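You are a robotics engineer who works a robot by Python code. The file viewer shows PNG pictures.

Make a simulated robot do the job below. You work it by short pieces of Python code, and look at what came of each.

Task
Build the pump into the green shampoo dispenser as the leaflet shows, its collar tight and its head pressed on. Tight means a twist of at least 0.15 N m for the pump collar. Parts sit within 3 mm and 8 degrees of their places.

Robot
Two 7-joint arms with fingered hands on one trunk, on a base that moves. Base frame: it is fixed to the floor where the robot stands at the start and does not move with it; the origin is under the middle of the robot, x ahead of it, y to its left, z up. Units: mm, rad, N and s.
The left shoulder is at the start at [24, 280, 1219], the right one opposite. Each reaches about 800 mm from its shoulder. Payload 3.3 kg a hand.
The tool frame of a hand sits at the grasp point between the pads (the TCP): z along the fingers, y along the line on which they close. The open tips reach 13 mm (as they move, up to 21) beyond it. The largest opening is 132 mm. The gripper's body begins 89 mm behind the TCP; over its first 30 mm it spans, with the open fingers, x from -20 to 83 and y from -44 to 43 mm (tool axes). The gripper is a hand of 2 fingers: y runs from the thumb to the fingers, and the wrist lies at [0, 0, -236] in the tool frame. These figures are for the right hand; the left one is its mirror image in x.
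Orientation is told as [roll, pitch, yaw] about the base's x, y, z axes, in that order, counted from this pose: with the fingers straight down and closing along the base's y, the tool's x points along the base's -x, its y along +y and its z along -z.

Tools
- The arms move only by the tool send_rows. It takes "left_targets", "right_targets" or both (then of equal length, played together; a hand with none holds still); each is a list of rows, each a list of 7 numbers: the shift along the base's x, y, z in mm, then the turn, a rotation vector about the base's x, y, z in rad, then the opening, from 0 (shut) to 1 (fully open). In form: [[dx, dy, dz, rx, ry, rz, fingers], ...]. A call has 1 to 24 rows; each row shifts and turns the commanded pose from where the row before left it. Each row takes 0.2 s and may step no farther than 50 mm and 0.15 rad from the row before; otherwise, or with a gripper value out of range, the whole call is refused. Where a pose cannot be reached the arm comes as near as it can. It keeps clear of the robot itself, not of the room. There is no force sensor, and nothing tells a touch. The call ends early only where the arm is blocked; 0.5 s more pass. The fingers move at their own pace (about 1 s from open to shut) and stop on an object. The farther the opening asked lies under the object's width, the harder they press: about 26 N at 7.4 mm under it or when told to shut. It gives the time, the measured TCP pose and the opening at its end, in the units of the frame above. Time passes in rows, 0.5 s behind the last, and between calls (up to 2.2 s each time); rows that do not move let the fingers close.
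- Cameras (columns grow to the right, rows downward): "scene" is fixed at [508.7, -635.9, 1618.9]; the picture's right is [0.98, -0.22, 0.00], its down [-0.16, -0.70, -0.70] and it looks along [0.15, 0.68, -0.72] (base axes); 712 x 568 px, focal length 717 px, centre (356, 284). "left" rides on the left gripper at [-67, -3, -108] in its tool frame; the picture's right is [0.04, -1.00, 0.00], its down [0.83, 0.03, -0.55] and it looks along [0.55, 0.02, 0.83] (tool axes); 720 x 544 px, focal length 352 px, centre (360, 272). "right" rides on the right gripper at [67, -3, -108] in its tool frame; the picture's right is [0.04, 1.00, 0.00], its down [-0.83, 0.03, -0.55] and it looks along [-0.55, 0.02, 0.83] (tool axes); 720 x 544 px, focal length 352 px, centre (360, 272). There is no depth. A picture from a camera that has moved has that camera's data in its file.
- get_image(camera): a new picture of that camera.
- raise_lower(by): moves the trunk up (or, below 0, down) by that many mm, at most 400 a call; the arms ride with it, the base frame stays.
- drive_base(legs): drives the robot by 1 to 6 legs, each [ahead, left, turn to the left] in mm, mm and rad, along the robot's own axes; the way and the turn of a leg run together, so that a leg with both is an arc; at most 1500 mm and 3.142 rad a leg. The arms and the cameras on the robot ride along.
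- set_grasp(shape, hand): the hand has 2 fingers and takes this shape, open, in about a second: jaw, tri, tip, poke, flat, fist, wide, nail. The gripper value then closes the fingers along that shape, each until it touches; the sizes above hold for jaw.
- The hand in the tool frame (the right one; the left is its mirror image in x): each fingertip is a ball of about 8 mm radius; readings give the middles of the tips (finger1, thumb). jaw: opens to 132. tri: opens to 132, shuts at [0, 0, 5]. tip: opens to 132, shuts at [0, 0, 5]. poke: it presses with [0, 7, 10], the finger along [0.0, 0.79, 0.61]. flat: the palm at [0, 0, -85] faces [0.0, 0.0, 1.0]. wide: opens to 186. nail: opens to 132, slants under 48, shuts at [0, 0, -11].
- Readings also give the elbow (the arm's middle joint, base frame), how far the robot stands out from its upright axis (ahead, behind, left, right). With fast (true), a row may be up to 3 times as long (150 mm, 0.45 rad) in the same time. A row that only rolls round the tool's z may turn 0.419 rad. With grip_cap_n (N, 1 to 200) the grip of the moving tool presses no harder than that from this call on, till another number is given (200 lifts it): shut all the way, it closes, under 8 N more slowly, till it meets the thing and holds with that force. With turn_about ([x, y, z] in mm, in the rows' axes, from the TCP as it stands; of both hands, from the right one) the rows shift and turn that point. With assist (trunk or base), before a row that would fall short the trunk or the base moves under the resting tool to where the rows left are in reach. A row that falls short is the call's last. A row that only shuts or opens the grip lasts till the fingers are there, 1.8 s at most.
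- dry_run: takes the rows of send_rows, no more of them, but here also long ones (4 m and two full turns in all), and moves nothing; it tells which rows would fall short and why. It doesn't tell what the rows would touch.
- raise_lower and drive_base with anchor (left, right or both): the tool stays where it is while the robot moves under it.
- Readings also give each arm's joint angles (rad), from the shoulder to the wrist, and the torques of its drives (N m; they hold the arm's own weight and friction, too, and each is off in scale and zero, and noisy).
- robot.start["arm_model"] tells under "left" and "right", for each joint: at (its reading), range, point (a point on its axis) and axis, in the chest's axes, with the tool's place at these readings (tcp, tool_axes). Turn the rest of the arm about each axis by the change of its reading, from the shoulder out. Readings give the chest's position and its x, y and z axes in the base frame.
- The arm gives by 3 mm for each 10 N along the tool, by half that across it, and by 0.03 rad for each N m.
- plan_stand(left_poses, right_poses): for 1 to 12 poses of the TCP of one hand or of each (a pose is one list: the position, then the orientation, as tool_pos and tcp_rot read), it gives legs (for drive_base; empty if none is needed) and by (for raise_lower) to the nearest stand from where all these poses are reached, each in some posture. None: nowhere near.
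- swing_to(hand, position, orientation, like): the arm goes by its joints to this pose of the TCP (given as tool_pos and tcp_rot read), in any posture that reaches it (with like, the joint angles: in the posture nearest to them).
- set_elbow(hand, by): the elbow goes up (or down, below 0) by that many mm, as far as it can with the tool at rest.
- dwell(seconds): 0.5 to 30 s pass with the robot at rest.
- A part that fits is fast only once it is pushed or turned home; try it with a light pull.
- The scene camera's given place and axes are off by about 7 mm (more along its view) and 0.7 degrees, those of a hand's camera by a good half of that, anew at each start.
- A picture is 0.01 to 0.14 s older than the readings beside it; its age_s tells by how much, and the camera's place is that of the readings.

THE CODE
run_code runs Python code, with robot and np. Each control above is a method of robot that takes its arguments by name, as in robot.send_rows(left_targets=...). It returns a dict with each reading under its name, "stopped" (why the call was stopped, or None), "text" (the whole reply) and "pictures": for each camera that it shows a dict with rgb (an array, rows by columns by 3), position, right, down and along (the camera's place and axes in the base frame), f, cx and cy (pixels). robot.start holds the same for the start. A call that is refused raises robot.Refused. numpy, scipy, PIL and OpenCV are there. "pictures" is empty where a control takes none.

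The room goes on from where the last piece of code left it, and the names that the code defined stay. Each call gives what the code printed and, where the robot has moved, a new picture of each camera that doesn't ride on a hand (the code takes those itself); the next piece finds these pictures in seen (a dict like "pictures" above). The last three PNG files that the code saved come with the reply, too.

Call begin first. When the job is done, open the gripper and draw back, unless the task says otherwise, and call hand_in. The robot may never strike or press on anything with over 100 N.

Request:
begin()

```text
The code runs in /workdir/runs/start0.
clock: 0.0
left_tool_pos: [434.3, 194.5, 1092.7]
left_tcp_rot: [-0.001, -0.001, 0.001]
left_gripper_width: 132.1
left_shape: jaw
left_fingertips: [[0.2, 74.8, 4.7], [0.2, -75.6, 4.3]]
left_joint angles: [2.248, 0.232, -2.005, 1.374, -1.459, 0.67, -2.105]
left_joint torques: [12.62, 0.16, 2.63, -2.95, 0.04, 0.19, 0.0]
left_elbow: [262.1, 324.5, 1386.2]
right_tool_pos: [387.3, -134.7, 1104.1]
right_tcp_rot: [-0.002, 0.002, 0.001]
right_gripper_width: 131.8
right_shape: jaw
right_fingertips: [[0.6, 73.8, 4.7], [-0.6, -73.9, 4.6]]
right_joint angles: [2.288, 0.176, -1.861, 1.555, -1.44, 0.684, 1.323]
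right_joint torques: [10.87, 1.04, 3.73, -2.38, -0.14, -0.11, 0.08]
right_elbow: [252.3, -302.5, 1401.4]
trunk travel left (down, up): [-500.0, 261.0]
robot x, y, heading: [0.3, 1.9, 0.002]
stands out: [526.0, 280.0, 395.0, 367.0]
chest position: [8.8, 0.4, 1218.8]
chest axes: [[0.9997, 0.0, -0.0238], [0.0, 1.0, -0.0002], [0.0238, 0.0002, 0.9997]]
at 0 s; pictures: scene
```

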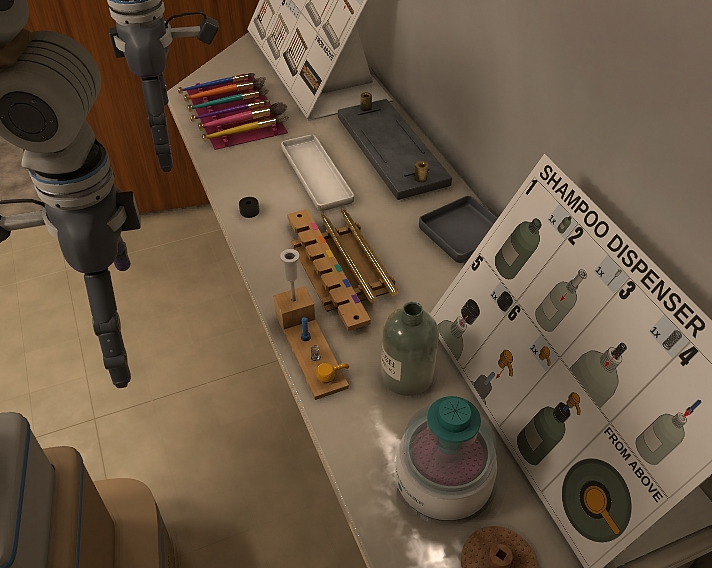

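```python
from PIL import Image
import cv2, json
print(robot.start.keys())
print(robot.start['arm_model'])
def save(p,name,crop=None,s=1):
    im=Image.fromarray(np.asarray(p['rgb']).astype(np.uint8))
    if crop: im=im.crop(crop)
    if s!=1: im=im.resize((int(im.width*s),int(im.height*s)),Image.LANCZOS)
    im.save(name)
sc=robot.get_image(camera='scene')
print(sc.keys())
P=sc['pictures']['scene']
print({k:v for k,v in P.items() if k!='rgb'})
save(P,'a.png',(420,140,712,568),3)
save(P,'b.png',(220,180,460,420),4)
r=robot.get_image(camera='right')['pictures']['right']
save(r,'c.png')
```

```text
dict_keys(['stopped', 'text', 'clock', 'left_tool_pos', 'left_tcp_rot', 'left_gripper_width', 'left_shape', 'left_fingertips', 'left_joint angles', 'left_joint torques', 'left_elbow', 'right_tool_pos', 'right_tcp_rot', 'right_gripper_width', 'right_shape', 'right_fingertips', 'right_joint angles', 'right_joint torques', 'right_elbow', 'trunk travel left (down, up)', 'robot x, y, heading', 'stands out', 'chest position', 'chest axes', 'pictures', 'arm_model'])
{'left': {'at': [2.24833, 0.2323, -2.00591, 1.37305, -1.45962, 0.6709, -2.10557], 'range': [[-1.15192, 2.96706], [-0.40143, 2.56563], [-2.56563, 2.56563], [0.03491, 2.51327], [-1.46608, 1.46608], [-2.00713, 2.00713], [-3.00197, 3.00197]], 'point': [[15.0, 213.9, 0.9], [15.0, 280.0, 1.0], [81.0, 300.1, 54.5], [247.2, 322.0, 174.0], [378.2, 170.9, 177.9], [417.6, 193.3, 123.5], [419.1, 193.3, 68.5]], 'axis': [[0.0, -1.0, -0.0002], [-0.6301, -0.0002, 0.7765], [-0.7557, -0.2301, -0.6132], [0.496, 0.4104, -0.7652], [-0.6569, -0.3989, -0.6398], [-0.5093, 0.8605, -0.0136], [-0.027, -0.0002, 0.9996]], 'slides': [False, False, False, False, False, False, False], 'tcp': [424.0, 193.4, -112.8], 'tool_axes': [[-0.9996, 0.0002, -0.027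], [0.0002, 1.0, 0.0002], [0.027, 0.0002, -0.9996]]}, 'right': {'at': [2.28813, 0.17628, -1.86052, 1.55579, -1.43937, 0.68365, 1.32331], 'range': [[-1.15192, 2.96706], [-0.40143, 2.56563], [-2.56563, 2.56563], [0.03491, 2.51327], [-1.46608, 1.46608], [-2.00713, 2.00713], [-3.00197, 3.00197]], 'point': [[15.0, -214.4, 0.8], [15.0, -280.5, 0.8], [79.6, -295.8, 57.6], [239.2, -304.9, 187.2], [324.6, -124.0, 187.2], [369.3, -135.0, 133.5], [370.8, -135.0, 78.5]], 'axis': [[0.0, -1.0, -0.0002], [0.6604, 0.0002, -0.7509], [0.7392, -0.1755, 0.6502], [-0.5953, 0.2811, 0.7527], [0.7344, -0.1897, 0.6517], [0.2452, 0.9695, 0.0059], [0.0268, -0.0007, -0.9996]], 'slides': [False, False, False, False, False, False, False], 'tcp': [375.7, -135.1, -102.8], 'tool_axes': [[-0.9996, 0.0002, -0.0268], [0.0003, 1.0, -0.0007], [0.0268, -0.0007, -0.9996]]}}
dict_keys(['stopped', 'text', 'taken', 'pictures'])
{'position': array([ 508.7, -635.9, 1618.9]), 'right': array([ 0.9756, -0.2193,  0.    ]), 'down': array([-0.1572, -0.6993, -0.6974]), 'along': array([ 0.153 ,  0.6804, -0.7167]), 'f': 717.0, 'cx': 356.0, 'cy': 284.0, 'age_s': 0.05}
at 0 s; pictures: a.png, b.png, c.png
```

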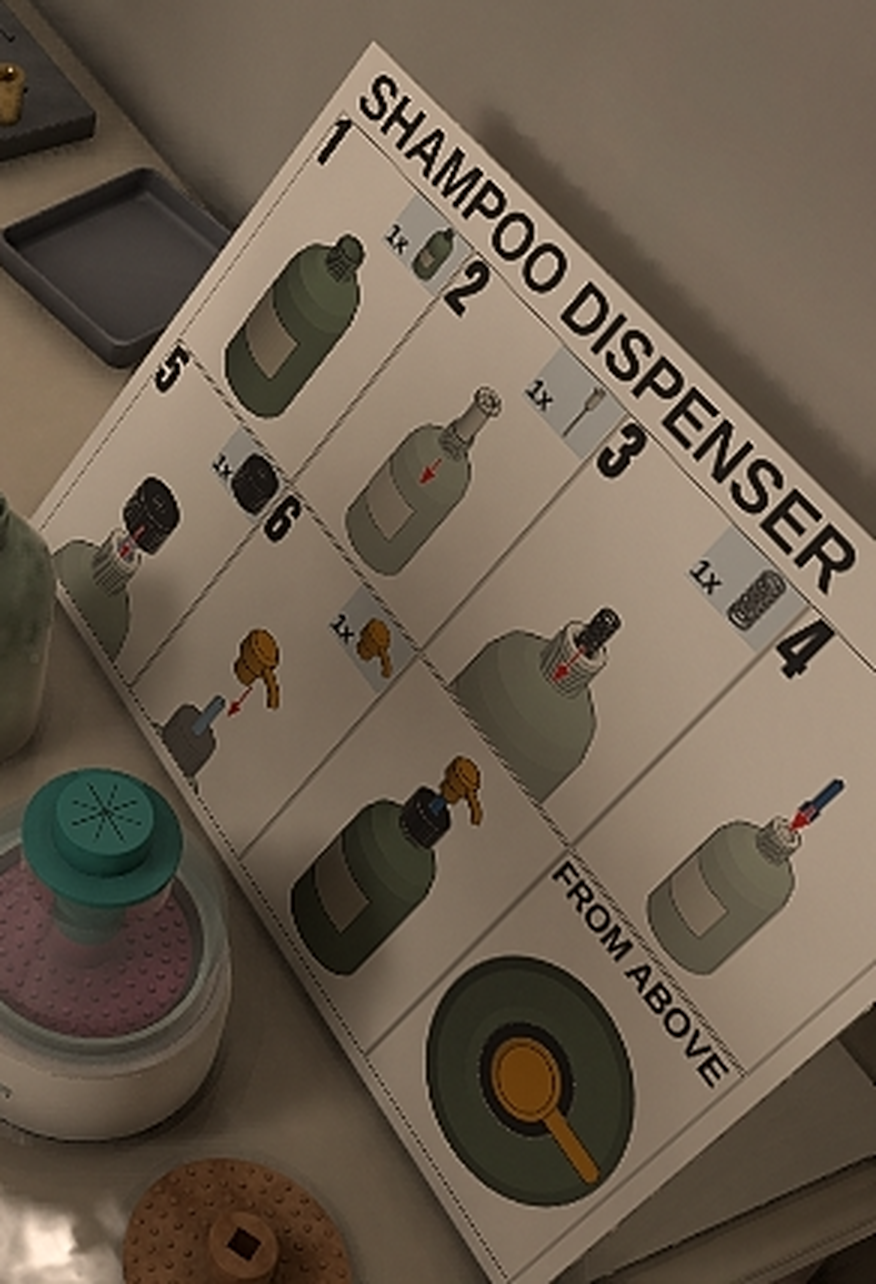

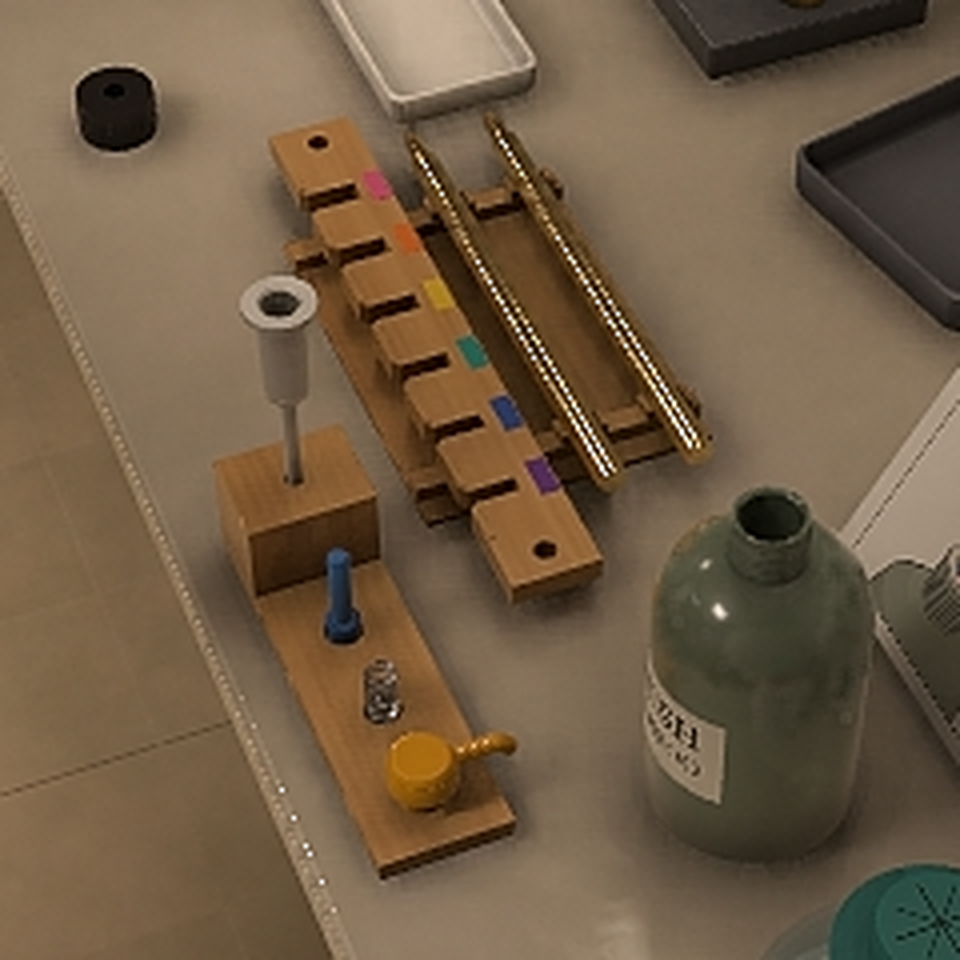

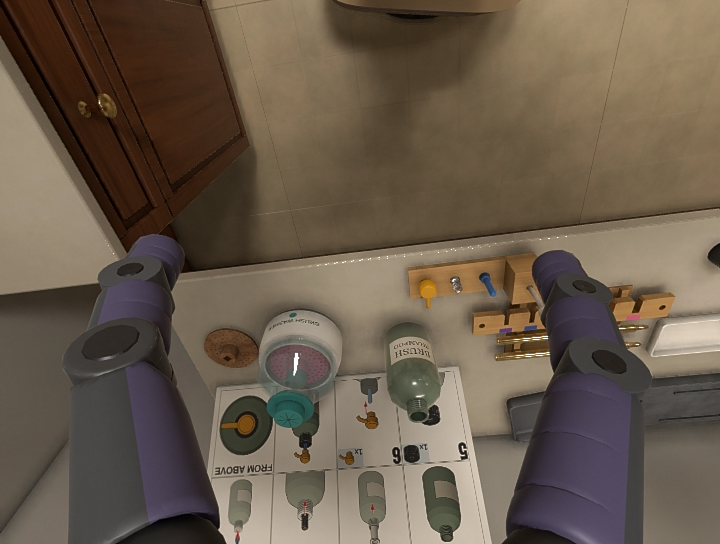

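```python
from scipy.spatial.transform import Rotation as Rot
def ray(p,u,v):
    d=np.array(p['along'])+np.array(p['right'])*(u-p['cx'])/p['f']+np.array(p['down'])*(v-p['cy'])/p['f']
    return np.array(p['position'],float),d/np.linalg.norm(d)
def tri(*obs):
    A=np.zeros((3,3));b=np.zeros(3);rs=[]
    for p,u,v in obs:
        o,d=ray(p,u,v);M=np.eye(3)-np.outer(d,d);A+=M;b+=M@o;rs.append((o,M))
    x=np.linalg.solve(A,b)
    return x.round(1),[round(float(np.linalg.norm(M@(x-o))),1) for o,M in rs]
def atz(p,u,v,z):
    o,d=ray(p,u,v);return (o+d*(z-o[2])/d[2]).round(1)
def proj(p,x):
    q=np.array(x,float)-p['position'];z=q@p['along']
    return np.array([p['cx']+p['f']*(q@p['right'])/z,p['cy']+p['f']*(q@p['down'])/z]).round(1)
def pic(c): return robot.get_image(camera=c)['pictures'][c]
S0=P;R0=r;L0=pic('left')
save(L0,'a.png')
print('neck',tri((S0,413,309),(R0,418,416)))
print('head',tri((S0,325,371),(R0,428,287)))
print('piston top',tri((S0,305,319),(R0,492,293)))
print('board corner',tri((S0,315,398),(R0,408,267)))
print('washer',tri((S0,454,413),(R0,290,411)))
save(R0,'b.png',(180,220,720,544),2)
```

```text
neck (array([716.3, -47.3, 939. ]), [2.1, 2.1])
head (array([600.6, -31.4, 819.2]), [0.6, 0.6])
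piston top (array([587.1,  45.7, 846.6]), [0.6, 0.6])
board corner (array([580.7, -59.6, 800.4]), [1.0, 1.0])
washer (array([ 718.4, -209.8,  936.3]), [0.9, 0.9])
at 0 s; pictures: a.png, b.png
```

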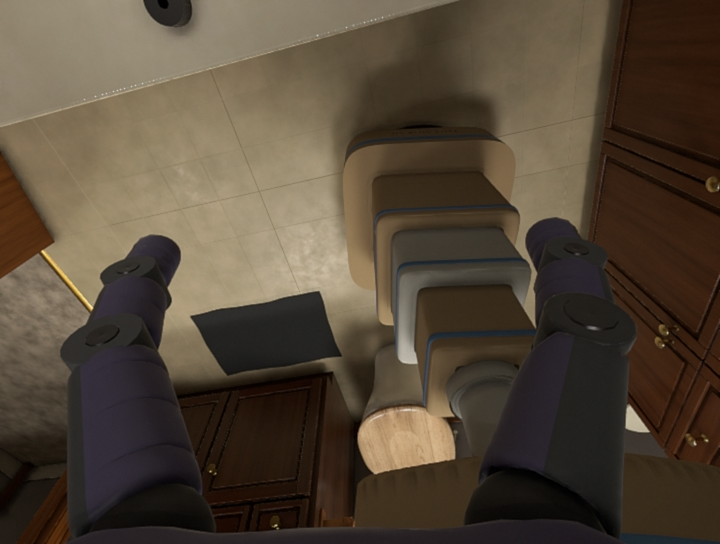

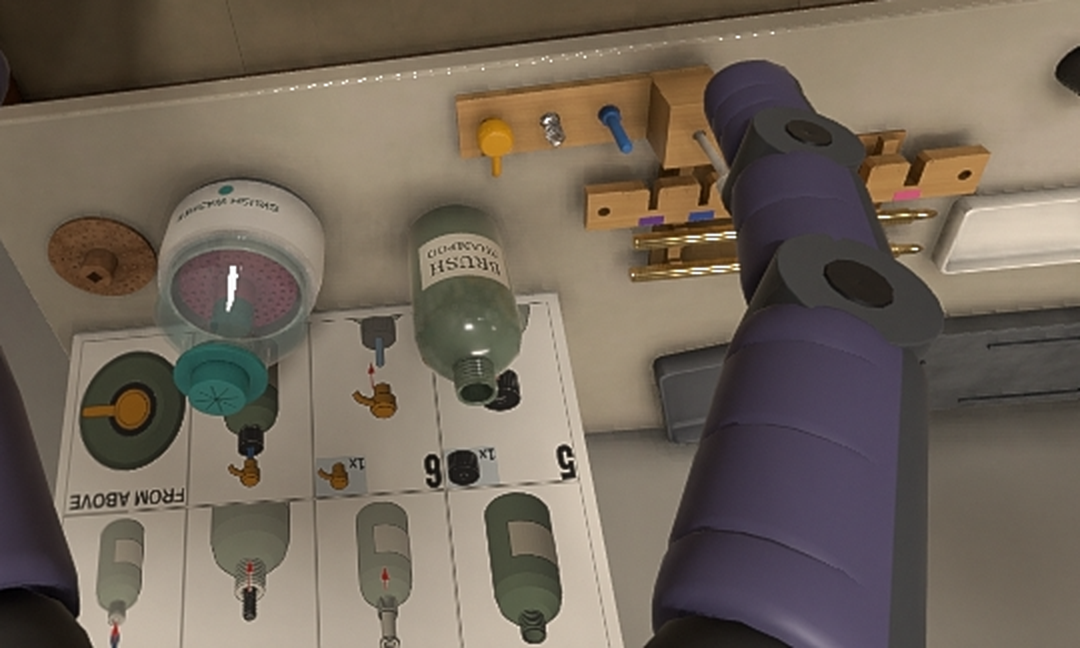

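```python
import time
for n,u,v,z in [('cab foot',248,145,0),('cab foot2',205,0,0),('counter',127,252,790),('counter2',0,40,790),('edge1',185,272,790),('edge2',715,210,790),('base front',420,17,0),('base front z200',420,14,250)]:
    print(n,atz(R0,u,v,z))
for n,u,v,z in [('edge',372,568,790),('edge',168,95,790),('collar',249,203,812),('leaf BL',432,316,790),('leaf BR',590,567,790),('pump top',290,256,925)]:
    print(n,atz(S0,u,v,z))
print('collar',tri((S0,249,203),(L0,160,2)))
print(robot.plan_stand(right_poses=[[716,-47,960,0,0,0],[716,-47,1080,0,0,0],[590,-30,815,0,0,0],[575,100,1000,0,0,0],[575,100,900,0,0,0]])['text'])
```

```text
cab foot [ 631.9 -498.9    0. ]
cab foot2 [ 250.4 -564.9    0. ]
counter [ 580.2 -450.2  790. ]
counter2 [ 335.8 -497.8  790. ]
edge1 [ 610.5 -377.3  790. ]
edge2 [484.3 328.1 790. ]
base front [263.4  27.4   0. ]
base front z200 [269.5  -7.  250. ]
edge [ 602.6 -303.2  790. ]
edge [413.2 798.7 790. ]
collar [540.5 366.1 812. ]
leaf BL [785.1  57.9 790. ]
leaf BR [ 850.8 -357.8  790. ]
pump top [578.5  96.7 925. ]
collar (array([537.3, 365. , 812.4]), [3.2, 3.2])
legs: [[300.0, 150.0, 0.0]]
by: 0.0
at 0 s; pictures: scene
```

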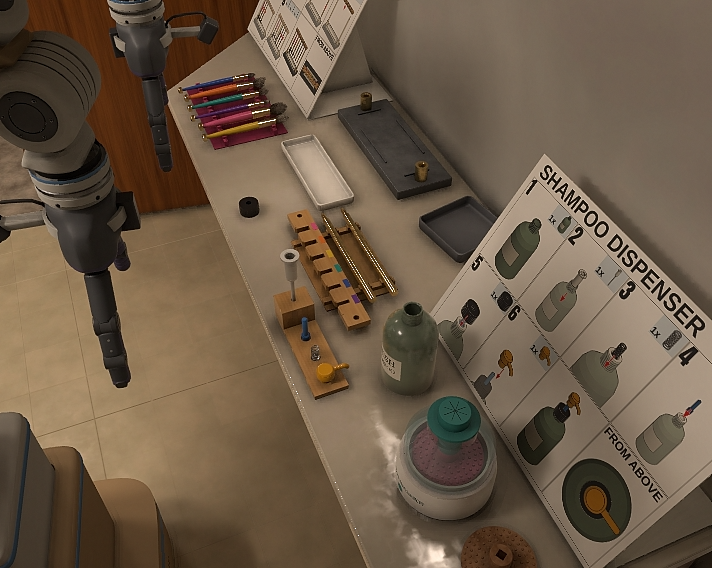

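```python
for n,a,b in [('base',(345,150),(515,150)),('seg1',(376,212),(520,207)),('seg2',(396,266),(529,260)),('seg3',(428,336),(538,333))]:
    o,d1=ray(L0,*a);_,d2=ray(L0,*b)
    # same z, symmetric y
    best=None
    for z in range(0,1100,5):
        p1=o+d1*(z-o[2])/d1[2];p2=o+d2*(z-o[2])/d2[2]
        e=abs(p1[1]+p2[1])
        if best is None or e<best[0]:best=(e,p1.round(),p2.round())
    print(n,best)
R0m=np.diag([-1.,1,-1])
def rpy2R(r): return Rot.from_euler('xyz',r).as_matrix()@R0m
def R2rpy(R): return Rot.from_matrix(R@R0m.T).as_euler('xyz')
print(robot.dry_run(right_targets=[[0,0,50,0,0,0,1]])['text'])
```

```text
base (np.float64(0.535580902422339), array([233., 244., 165.]), array([ 212., -244.,  165.]))
seg1 (np.float64(1.2303722807517374), array([160., 167., 440.]), array([ 158., -166.,  440.]))
seg2 (np.float64(0.7956675755840763), array([112., 134., 600.]), array([ 115., -133.,  600.]))
seg3 (np.float64(1.694489096310889), array([ 75.,  93., 765.]), array([ 74., -91., 765.]))
every row is in reach
right fingertips at the last pose, as now bent (base frame): [[385.0, -61.0, 1150.0], [385.0, -209.0, 1150.0]]
at 0 s; pictures: scene
```

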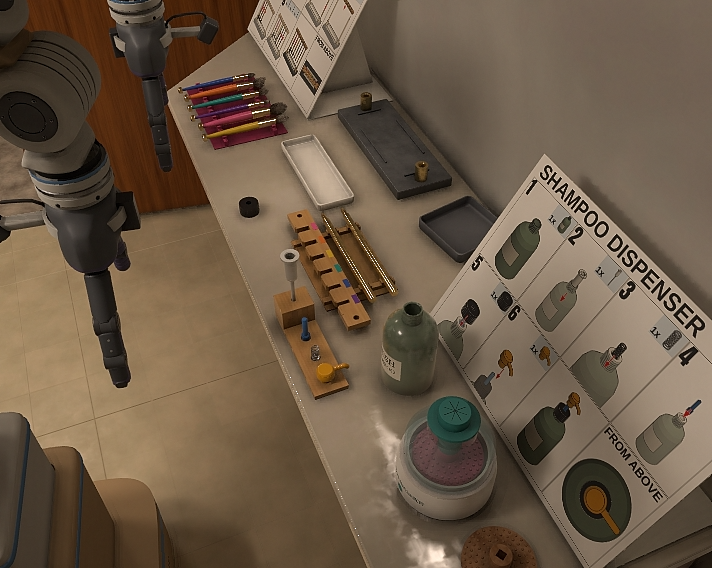

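```python
st=robot.drive_base(legs=[[0,0,0.168],[250,-30,0]])
print(st['text'])
R1=pic('right');save(R1,'a.png')
```

```text
clock: 3.3
left_tool_pos: [646.7, 281.1, 1093.0]
left_tcp_rot: [0.0, 0.0, 0.174]
left_gripper_width: 132.1
left_shape: jaw
left_fingertips: [[0.2, 74.8, 4.7], [0.2, -75.6, 4.3]]
left_joint angles: [2.25, 0.234, -2.005, 1.375, -1.461, 0.672, -2.105]
left_joint torques: [11.94, 0.17, 2.48, -3.29, 0.11, 0.15, -0.08]
left_elbow: [451.8, 377.1, 1387.4]
right_tool_pos: [656.1, -52.1, 1105.3]
right_tcp_rot: [-0.003, 0.0, 0.174]
right_gripper_width: 131.8
right_shape: jaw
right_fingertips: [[0.6, 73.8, 4.7], [-0.6, -73.9, 4.6]]
right_joint angles: [2.288, 0.178, -1.859, 1.559, -1.44, 0.684, 1.325]
right_joint torques: [10.57, 0.61, 3.54, -2.72, -0.04, -0.02, 0.05]
right_elbow: [558.6, -242.3, 1398.3]
trunk travel left (down, up): [-500.0, 261.0]
robot x, y, heading: [256.2, 13.8, 0.177]
stands out: [525.0, 310.0, 396.0, 367.0]
chest position: [260.9, 16.6, 1217.9]
chest axes: [[0.9846, 0.1734, -0.0232], [-0.1735, 0.9848, -0.0004], [0.0228, 0.0044, 0.9997]]
at 3 s; pictures: scene, a.png
```

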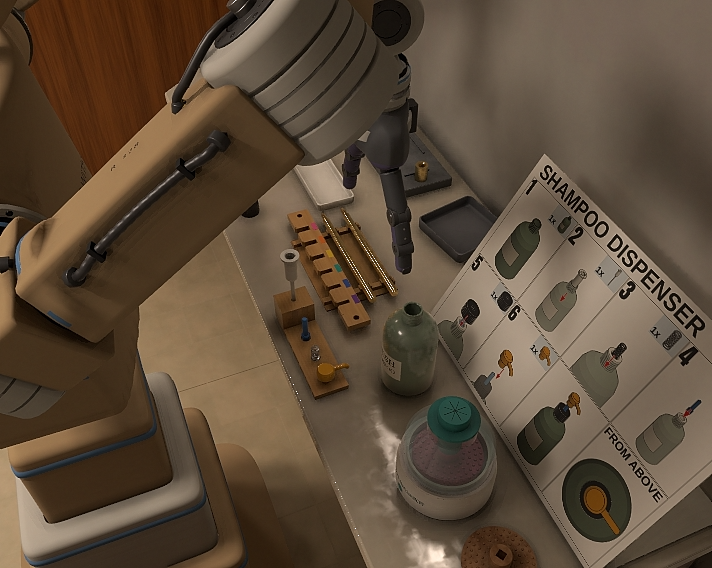

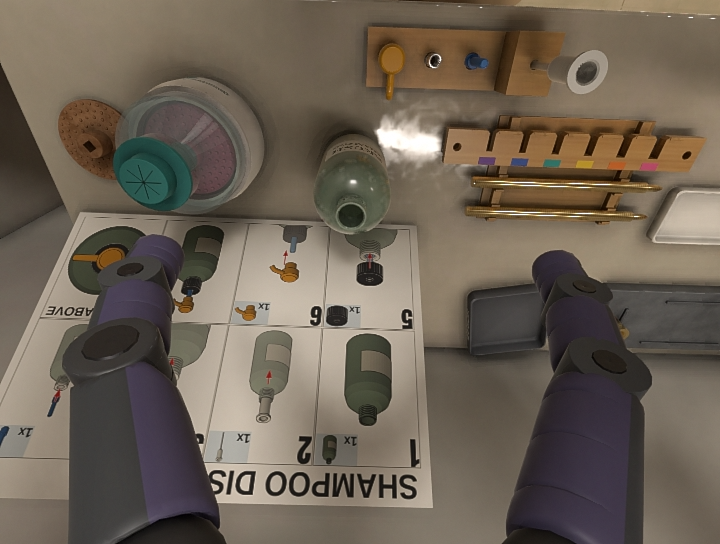

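```python
H=0.174
Rt=Rot.from_euler('z',H).as_matrix()
def T2B(p): return Rt@np.array(p,float)
def B2T(p): return (Rt.T@np.array(p,float)).round(1)
def RT(roll=0,pitch=0,yaw=0): return Rt@rpy2R([roll,pitch,yaw])
cmd={};grip={'left':1.0,'right':1.0}
def sync(s,hands=('left','right')):
    for h in hands: cmd[h]=[np.array(s[h+'_tool_pos'],float),rpy2R(s[h+'_tcp_rot'])]
sync(st)
def mkrows(h,pos,R,g,step,astep,nmin=1):
    p0,Ra=cmd[h]
    pos=p0 if pos is None else np.array(pos,float); R=Ra if R is None else R
    rv=Rot.from_matrix(R@Ra.T).as_rotvec();d=pos-p0
    n=int(max(nmin,np.ceil(np.linalg.norm(d)/step-1e-9),np.ceil(np.linalg.norm(rv)/astep-1e-9)))
    return [[*map(float,d/n),*map(float,rv/n),float(g)] for _ in range(n)]
def rep(s,h):
    p=np.array(s[h+'_tool_pos']);R=rpy2R(s[h+'_tcp_rot'])
    print(h,'T',B2T(p),'rpyT',R2rpy(Rt.T@R).round(3),'err',B2T(p-cmd[h][0]),Rot.from_matrix(R@cmd[h][1].T).as_rotvec().round(3),'w',s[h+'_gripper_width'],'stop',s['stopped'])
def send(h,rows,quiet=False,**kw):
    global st
    for i in range(0,len(rows),24):
        ch=rows[i:i+24]
        st=robot.send_rows(**{h+'_targets':ch},**kw)
        for r_ in ch:
            cmd[h][0]=cmd[h][0]+np.array(r_[:3]);cmd[h][1]=Rot.from_rotvec(r_[3:6]).as_matrix()@cmd[h][1]
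        grip[h]=ch[-1][6]
        if st['stopped']:
            print('STOPPED',st['text']);sync(st,(h,));raise RuntimeError('stopped')
    if not quiet: rep(st,h)
    return st
def go(h,pT=None,R=None,g=None,step=30,astep=0.12,nmin=1,quiet=False,**kw):
    g=grip[h] if g is None else g
    return send(h,mkrows(h,None if pT is None else T2B(pT),R,g,step,astep,nmin),quiet,**kw)
def dry(h,pT,R=None):
    rows=mkrows(h,T2B(pT),R,grip[h],1e9,1e9)
    print(robot.dry_run(**{h+'_targets':rows})['text'])
def curT(h): return Rt.T@cmd[h][0]
def rel(h,d,**kw): return go(h,curT(h)+np.array(d,float),**kw)
print(curT('right'),curT('left'))
print('neck',B2T(tri((S0,413,309),(R0,418,416),(R1,350,215))[0]))
print('leaf TL',B2T(tri((S0,544,154),(R1,432,508))[0]),'BL',B2T(atz(R1,417,225,790)),'BR',B2T(atz(R1,80,212,790)))
dry('right',[680,-260,1060],RT(0,-0.7,0))
```

```text
[ 637.17326628 -164.89951104 1105.3       ] [ 685.59989644  164.89657973 1093.        ]
neck [ 695.4 -171.   939.6]
leaf TL [ 919.2  -89.2 1064.7] BL [771.6 -83.7 790. ] BR [ 771.1 -523.6  790. ]
every row is in reach
right fingertips at the last pose, as now bent (base frame): [[705.0, -65.0, 1056.0], [731.0, -211.0, 1056.0]]
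at 3 s; pictures: scene
```

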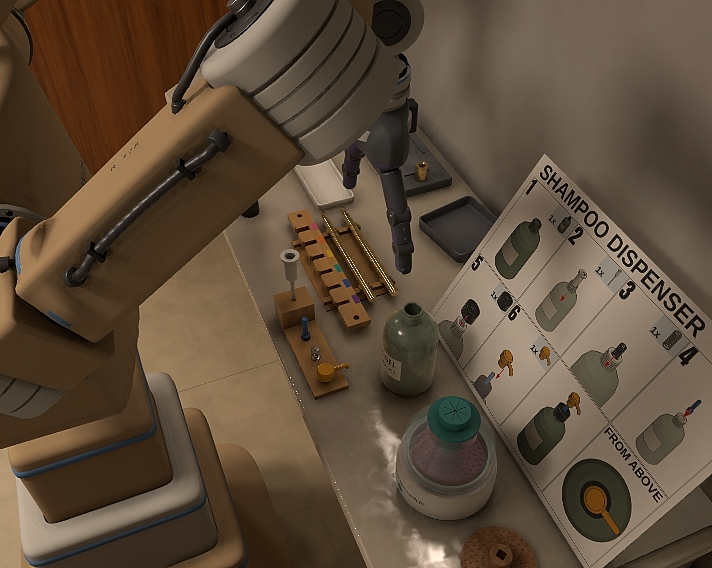

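```python
go('right',[780,-310,1075],RT(0,-0.7,0))
p=pic('right');Rleaf=p
# rectify leaflet
def rectify(p,o,eu,ev,W,Hh,s):
    uu,vv=np.meshgrid(np.arange(int(W*s))/s,np.arange(int(Hh*s))/s)
    X=o+uu[...,None]*eu+vv[...,None]*ev
    q=X-p['position'];z=q@p['along']
    mx=(p['cx']+p['f']*(q@p['right'])/z).astype(np.float32);my=(p['cy']+p['f']*(q@p['down'])/z).astype(np.float32)
    return cv2.remap(np.asarray(p['rgb']).astype(np.uint8),mx,my,cv2.INTER_CUBIC)
ev=T2B([771-919,0,790-1065]);ev/=np.linalg.norm(ev)
Image.fromarray(rectify(p,T2B([919,-80,1065]),T2B([0,-1,0]),ev,450,320,3)).save('b.png')
save(p,'a.png')
```

```text
right T [ 778.9 -311.  1074.2] rpyT [-0.001 -0.697  0.005] err [-1.1 -1.  -0.8] [-0.001  0.003  0.004] w 131.8 stop None
at 6 s; pictures: scene, b.png, a.png
```

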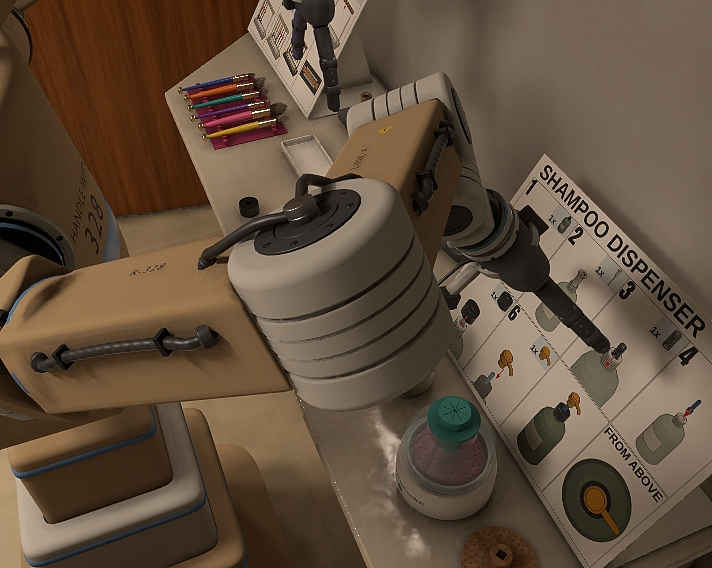

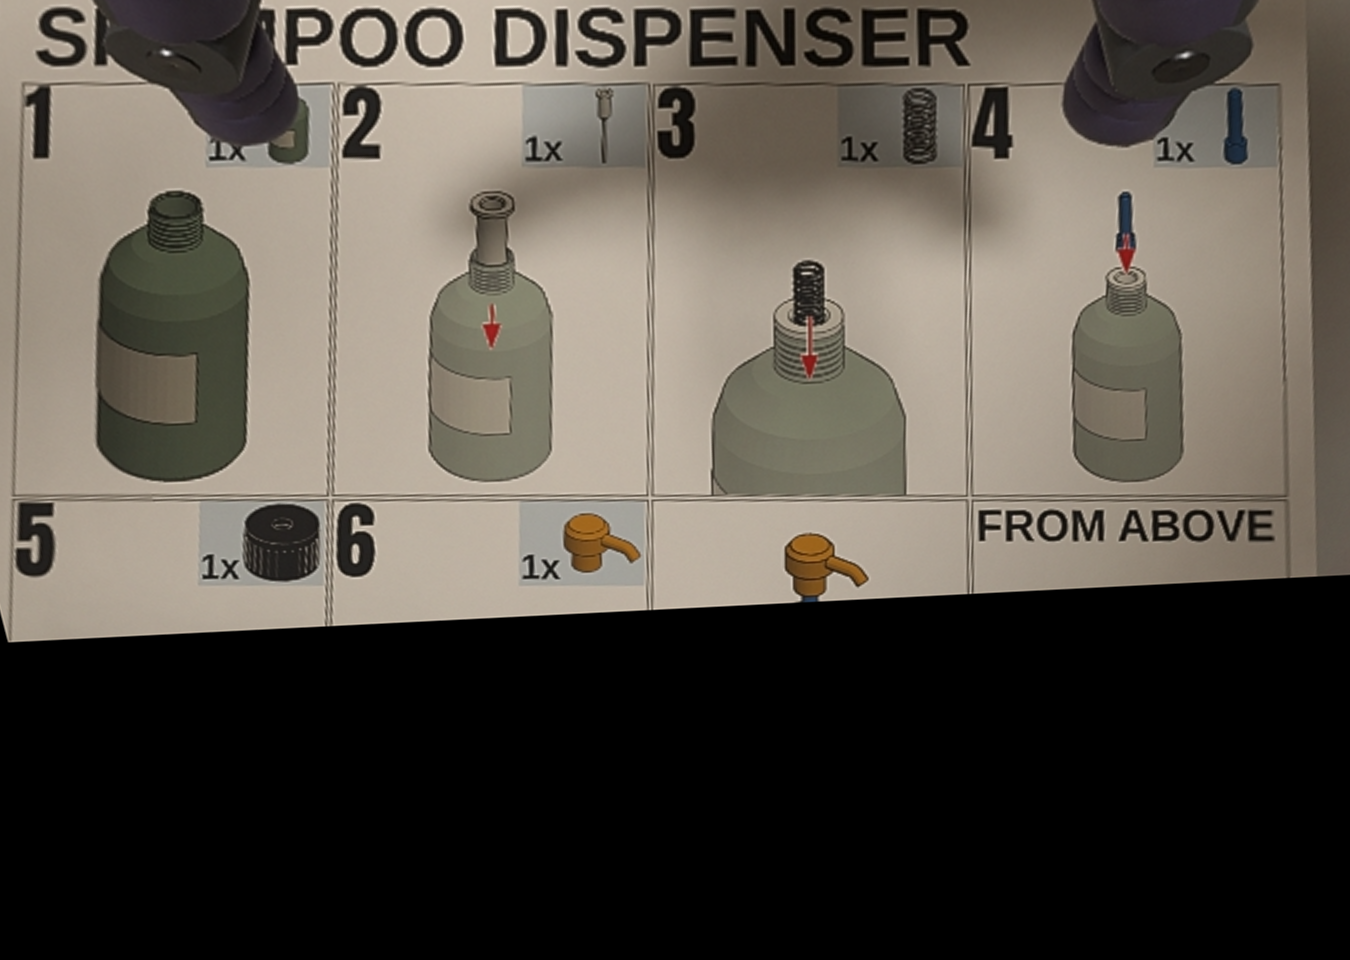

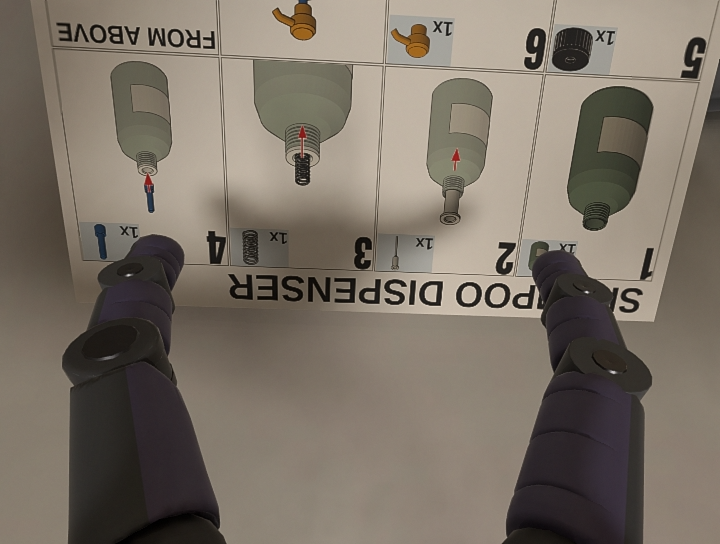

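```python
go('right',[760,-310,1040],RT(0,-0.15,0))
p=pic('right');Rleaf2=p
Image.fromarray(rectify(p,T2B([919,-80,1065])+ev*150,T2B([0,-1,0]),ev,450,180,3)).save('b.png')
save(p,'a.png')
```

```text
right T [ 760.1 -310.6 1040.4] rpyT [ 0.007 -0.15   0.002] err [ 0.1 -0.6  0.4] [0.007 0.001 0.003] w 131.8 stop None
at 7 s; pictures: scene, b.png, a.png
```

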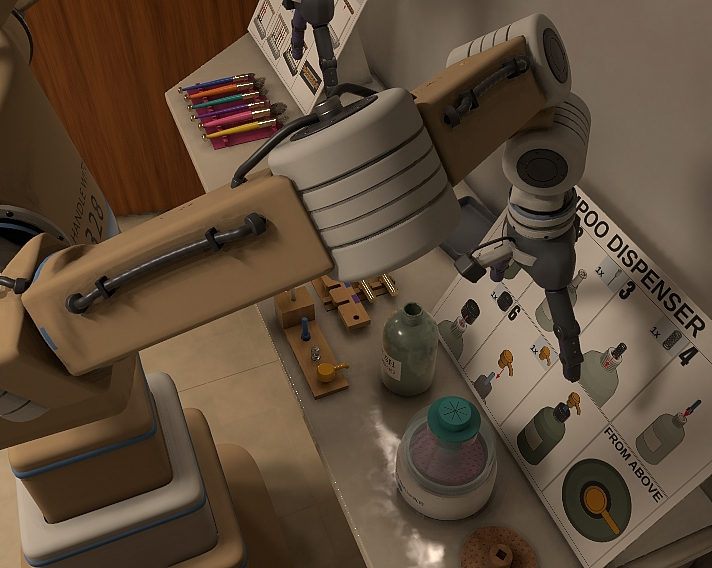

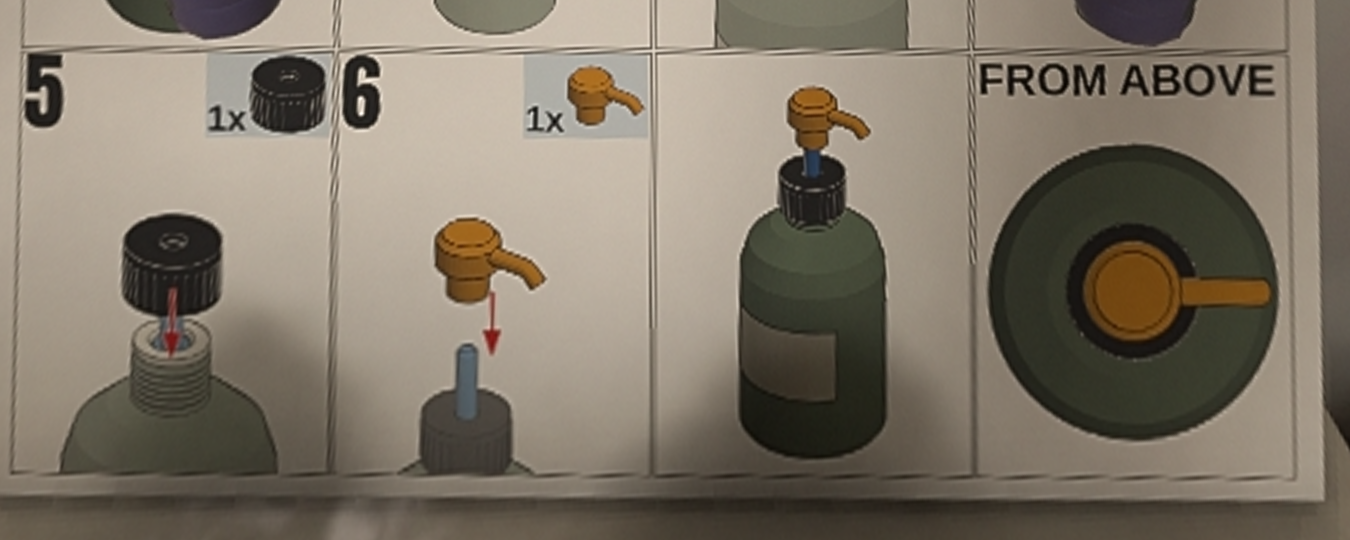

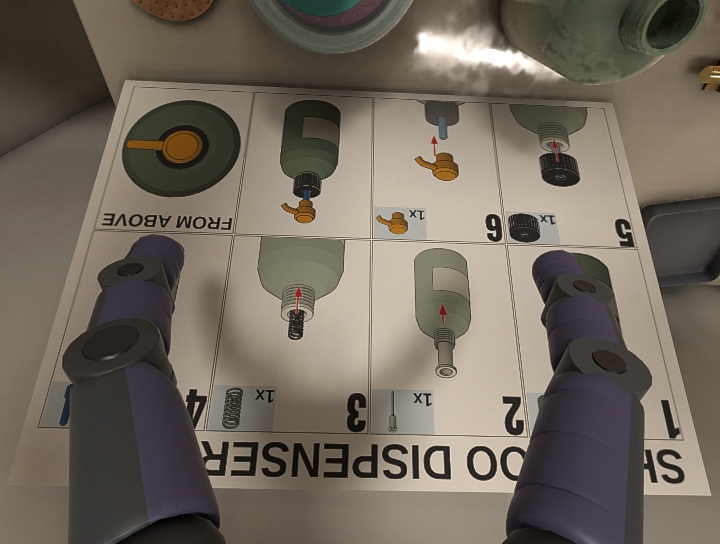

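```python
views={'right':[],'left':[]}
def snap(h,store=True):
    p=pic(h)
    # tool pose from nominal camera mount
    p['tp']=np.array(st[h+'_tool_pos'],float);p['tR']=rpy2R(st[h+'_tcp_rot'])
    if store: views[h].append(p)
    return p
def ok(h,pT,R):
    rows=mkrows(h,T2B(pT),R,grip[h],1e9,1e9)
    t=robot.dry_run(**{h+'_targets':rows})['text']
    return t.startswith('every row'),t
snap('right')
poses=[([700,-200,1020],(0,0,0)),([680,-120,1000],(0,0,0)),([640,-70,985],(0,0.15,0)),([640,-50,990],(0,0,0.7)),([620,-60,1000],(0,0,1.3)),([650,-120,1000],(0.3,0,0.4)),([650,-110,1000],(0,0,-0.6)),([620,-130,1000],(0,0,-1.2))]
for pT,r_ in poses:
    o,t=ok('right',pT,RT(*r_))
    if not o: print('skip',pT,t);continue
    go('right',pT,RT(*r_));snap('right');print(st['right_joint angles'])
def montage(ps,name,cols=2,s=1):
    ims=[np.asarray(p['rgb']).astype(np.uint8) for p in ps]
    while len(ims)%cols: ims.append(ims[0]*0)
    M=np.vstack([np.hstack(ims[i:i+cols]) for i in range(0,len(ims),cols)])
    Image.fromarray(M).resize((int(M.shape[1]*s),int(M.shape[0]*s)),Image.LANCZOS).save(name)
montage(views['right'][1:5],'a.png');montage(views['right'][5:9],'b.png')
```

```text
right T [ 700.3 -200.  1019.8] rpyT [ 0.006  0.001 -0.002] err [ 0.3  0.  -0.2] [ 0.006  0.002 -0.002] w 131.8 stop None
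[2.131, 0.182, -2.105, 1.414, -1.229, 0.588, 1.194]
right T [ 679.3 -120.7  998.2] rpyT [ 0.006  0.001 -0.   ] err [-0.7 -0.7 -1.8] [ 0.006  0.002 -0.   ] w 131.8 stop None
[2.058, 0.005, -2.009, 1.372, -1.23, 0.539, 1.361]
right T [638.  -67.1 983.4] rpyT [ 0.003  0.153 -0.004] err [-2.   2.9 -1.6] [ 0.002  0.003 -0.004] w 131.8 stop None
[2.0, -0.176, -2.005, 1.196, -1.276, 0.703, 1.358]
right T [639.1 -50.1 990.5] rpyT [-0.    -0.002  0.699] err [-0.9 -0.1  0.5] [ 0.002 -0.001 -0.001] w 131.8 stop None
[2.119, -0.19, -2.056, 1.403, -1.065, 0.6, 0.922]
right T [620.3 -60.4 999.5] rpyT [-3.000e-03 -1.000e-03  1.305e+00] err [ 0.3 -0.4 -0.5] [ 0.001 -0.003  0.005] w 131.8 stop None
[2.231, -0.155, -2.11, 1.571, -0.918, 0.625, 0.459]
right T [ 649.8 -122.3  999.5] rpyT [0.3   0.    0.402] err [-0.2 -2.3 -0.5] [-0.    -0.     0.002] w 131.8 stop None
[2.035, 0.279, -1.988, 1.595, -0.993, 0.586, 1.026]
right T [ 647.9 -108.4 1000.7] rpyT [ 0.004 -0.003 -0.606] err [-2.1  1.6  0.7] [ 0.002 -0.004 -0.006] w 131.8 stop None
[2.084, 0.019, -1.953, 1.522, -1.22, 0.503, 2.103]
right T [ 618.9 -129.9  999.2] rpyT [ 0.     0.004 -1.204] err [-1.1  0.1 -0.8] [ 0.003  0.002 -0.004] w 131.8 stop None
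[2.066, 0.133, -1.868, 1.731, -1.264, 0.424, 2.8]
at 21 s; pictures: scene, a.png, b.png
```

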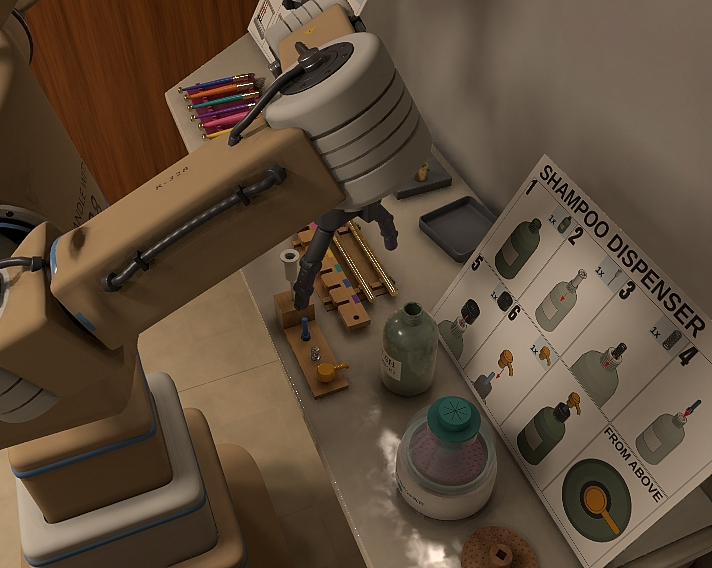

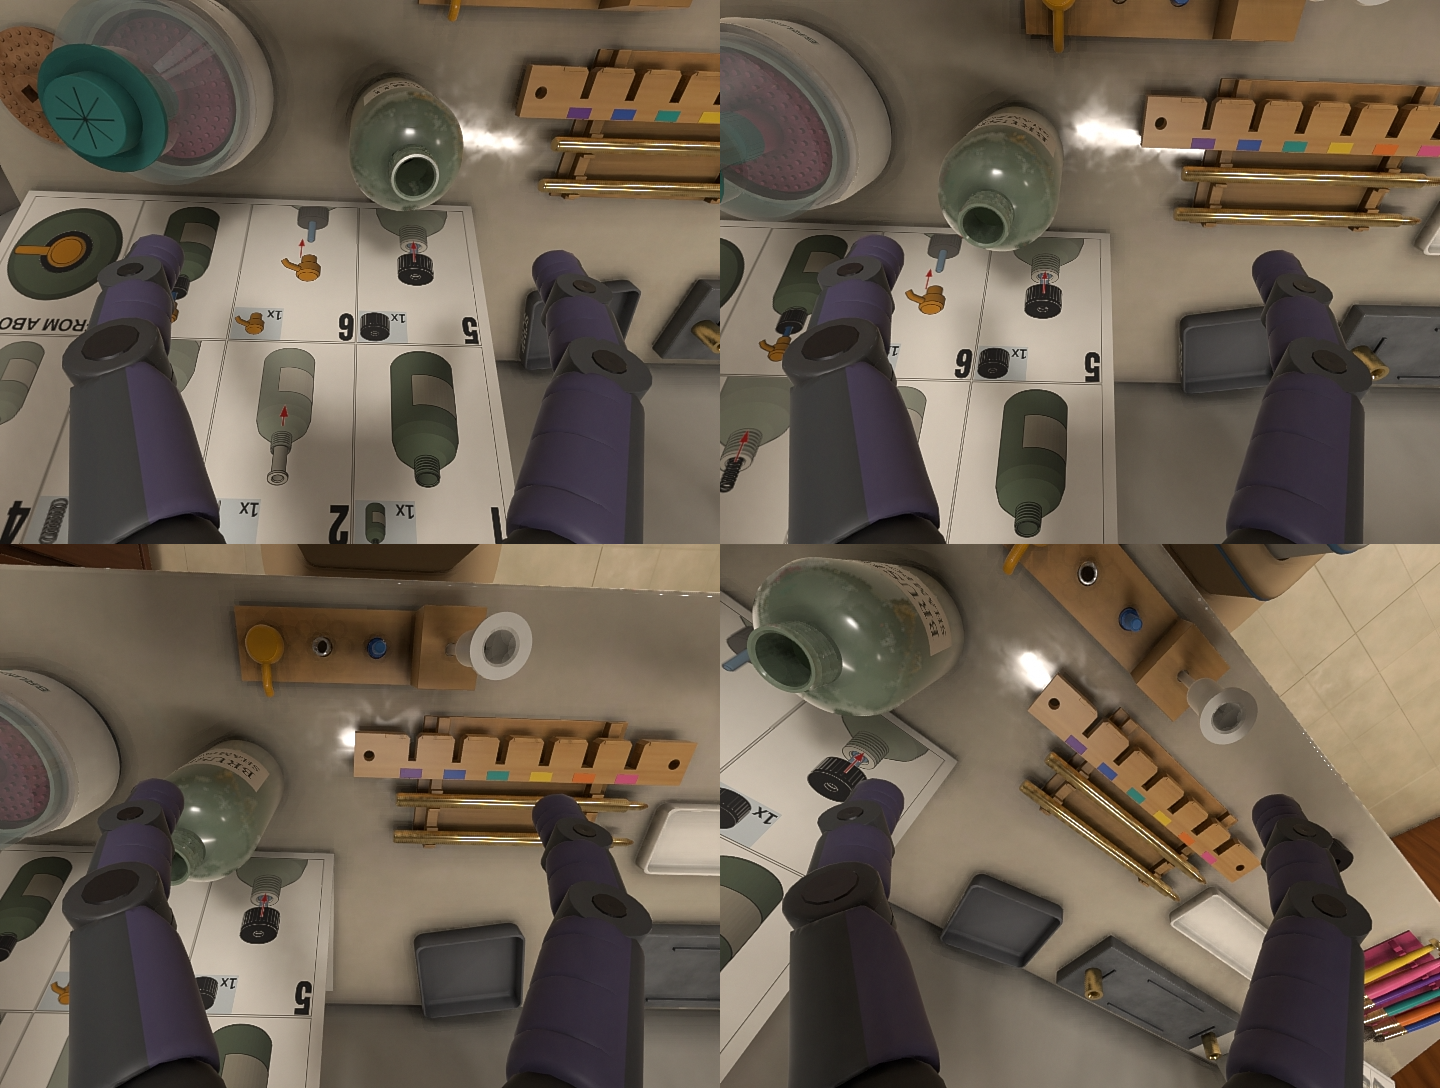

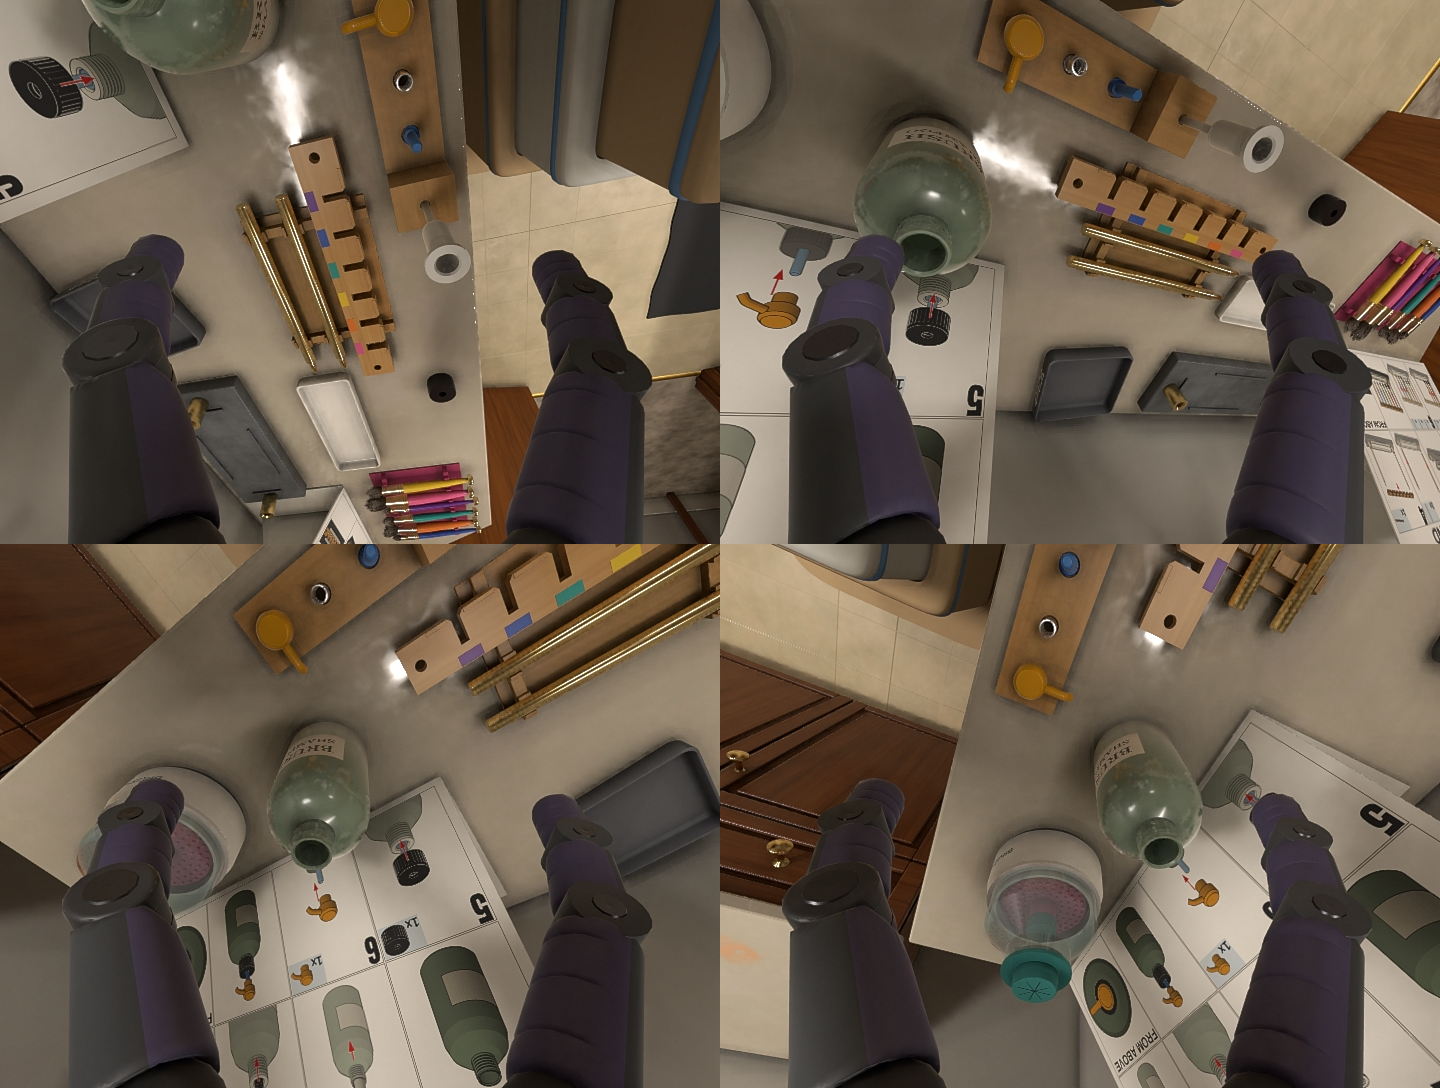

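```python
go('right',[600,-330,1070],RT(0,0,0));snap('right')
go('left',[660,150,1050],RT(0,0,1.57));snap('left')
poses=[([640,40,1010],(0,0,1.57)),([630,0,1010],(0,0,2.2)),([640,20,1010],(0,0,2.9)),([650,40,1010],(0,0,0.9)),([620,230,930],(0,0,2.6)),([600,230,930],(0,0,1.57))]
for pT,r_ in poses:
    o,t=ok('left',pT,RT(*r_))
    if not o: print('skip',pT,t);continue
    if pT[2]<1000 and curT('left')[2]>1000: go('left',[pT[0],pT[1],1010],RT(*r_))
    go('left',pT,RT(*r_));snap('left');print(st['left_joint angles'])
montage(views['left'][0:4],'a.png');montage(views['left'][4:8],'b.png')
```

```text
right T [ 599.7 -329.2 1070.8] rpyT [0.002 0.001 0.003] err [-0.3  0.8  0.8] [0.002 0.001 0.003] w 131.8 stop None
left T [ 657.7  148.8 1051.6] rpyT [ 1.000e-03 -4.000e-03  1.571e+00] err [-2.3 -1.2  1.6] [0.004 0.002 0.001] w 132.1 stop None
left T [ 639.2   38.3 1011.4] rpyT [0.    0.002 1.573] err [-0.8 -1.7  1.4] [-0.002 -0.     0.003] w 132.1 stop None
[2.108, -0.005, -1.941, 1.532, -1.215, 0.529, -0.033]
left T [ 628.9   -2.2 1010.9] rpyT [-3.000e-03 -1.000e-03  2.202e+00] err [-1.1 -2.2  0.9] [ 0.003 -0.001  0.002] w 132.1 stop None
[2.112, -0.134, -1.923, 1.435, -1.22, 0.564, 0.639]
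left T [ 639.6   16.9 1011.2] rpyT [-4.000e-03 -1.000e-03  2.899e+00] err [-0.4 -3.1  1.2] [ 0.004  0.001 -0.001] w 132.1 stop None
[2.1, -0.08, -1.932, 1.45, -1.234, 0.548, 1.29]
left T [ 649.7   39.8 1010.7] rpyT [ 0.005 -0.003  0.898] err [-0.3 -0.2  0.7] [ 0.005  0.003 -0.002] w 132.1 stop None
[2.292, -0.103, -2.269, 1.56, -0.798, 0.703, -0.552]
left T [ 617.9  229.4 1010. ] rpyT [2.000e-03 1.000e-03 2.597e+00] err [-2.1 -0.6 -0. ] [-0.002 -0.    -0.003] w 132.1 stop None
left T [618.7 229.9 931.6] rpyT [1.000e-03 0.000e+00 2.594e+00] err [-1.3 -0.1  1.6] [-0.001  0.    -0.006] w 132.1 stop None
[2.072, 0.56, -2.21, 1.983, -1.075, 0.227, 0.803]
left T [597.9 228.3 931. ] rpyT [3.000e-03 1.000e-03 1.568e+00] err [-2.1 -1.7  1. ] [-0.001  0.003 -0.002] w 132.1 stop None
[2.054, 0.599, -2.169, 2.073, -1.107, 0.183, -0.173]
at 44 s; pictures: scene, a.png, b.png
```

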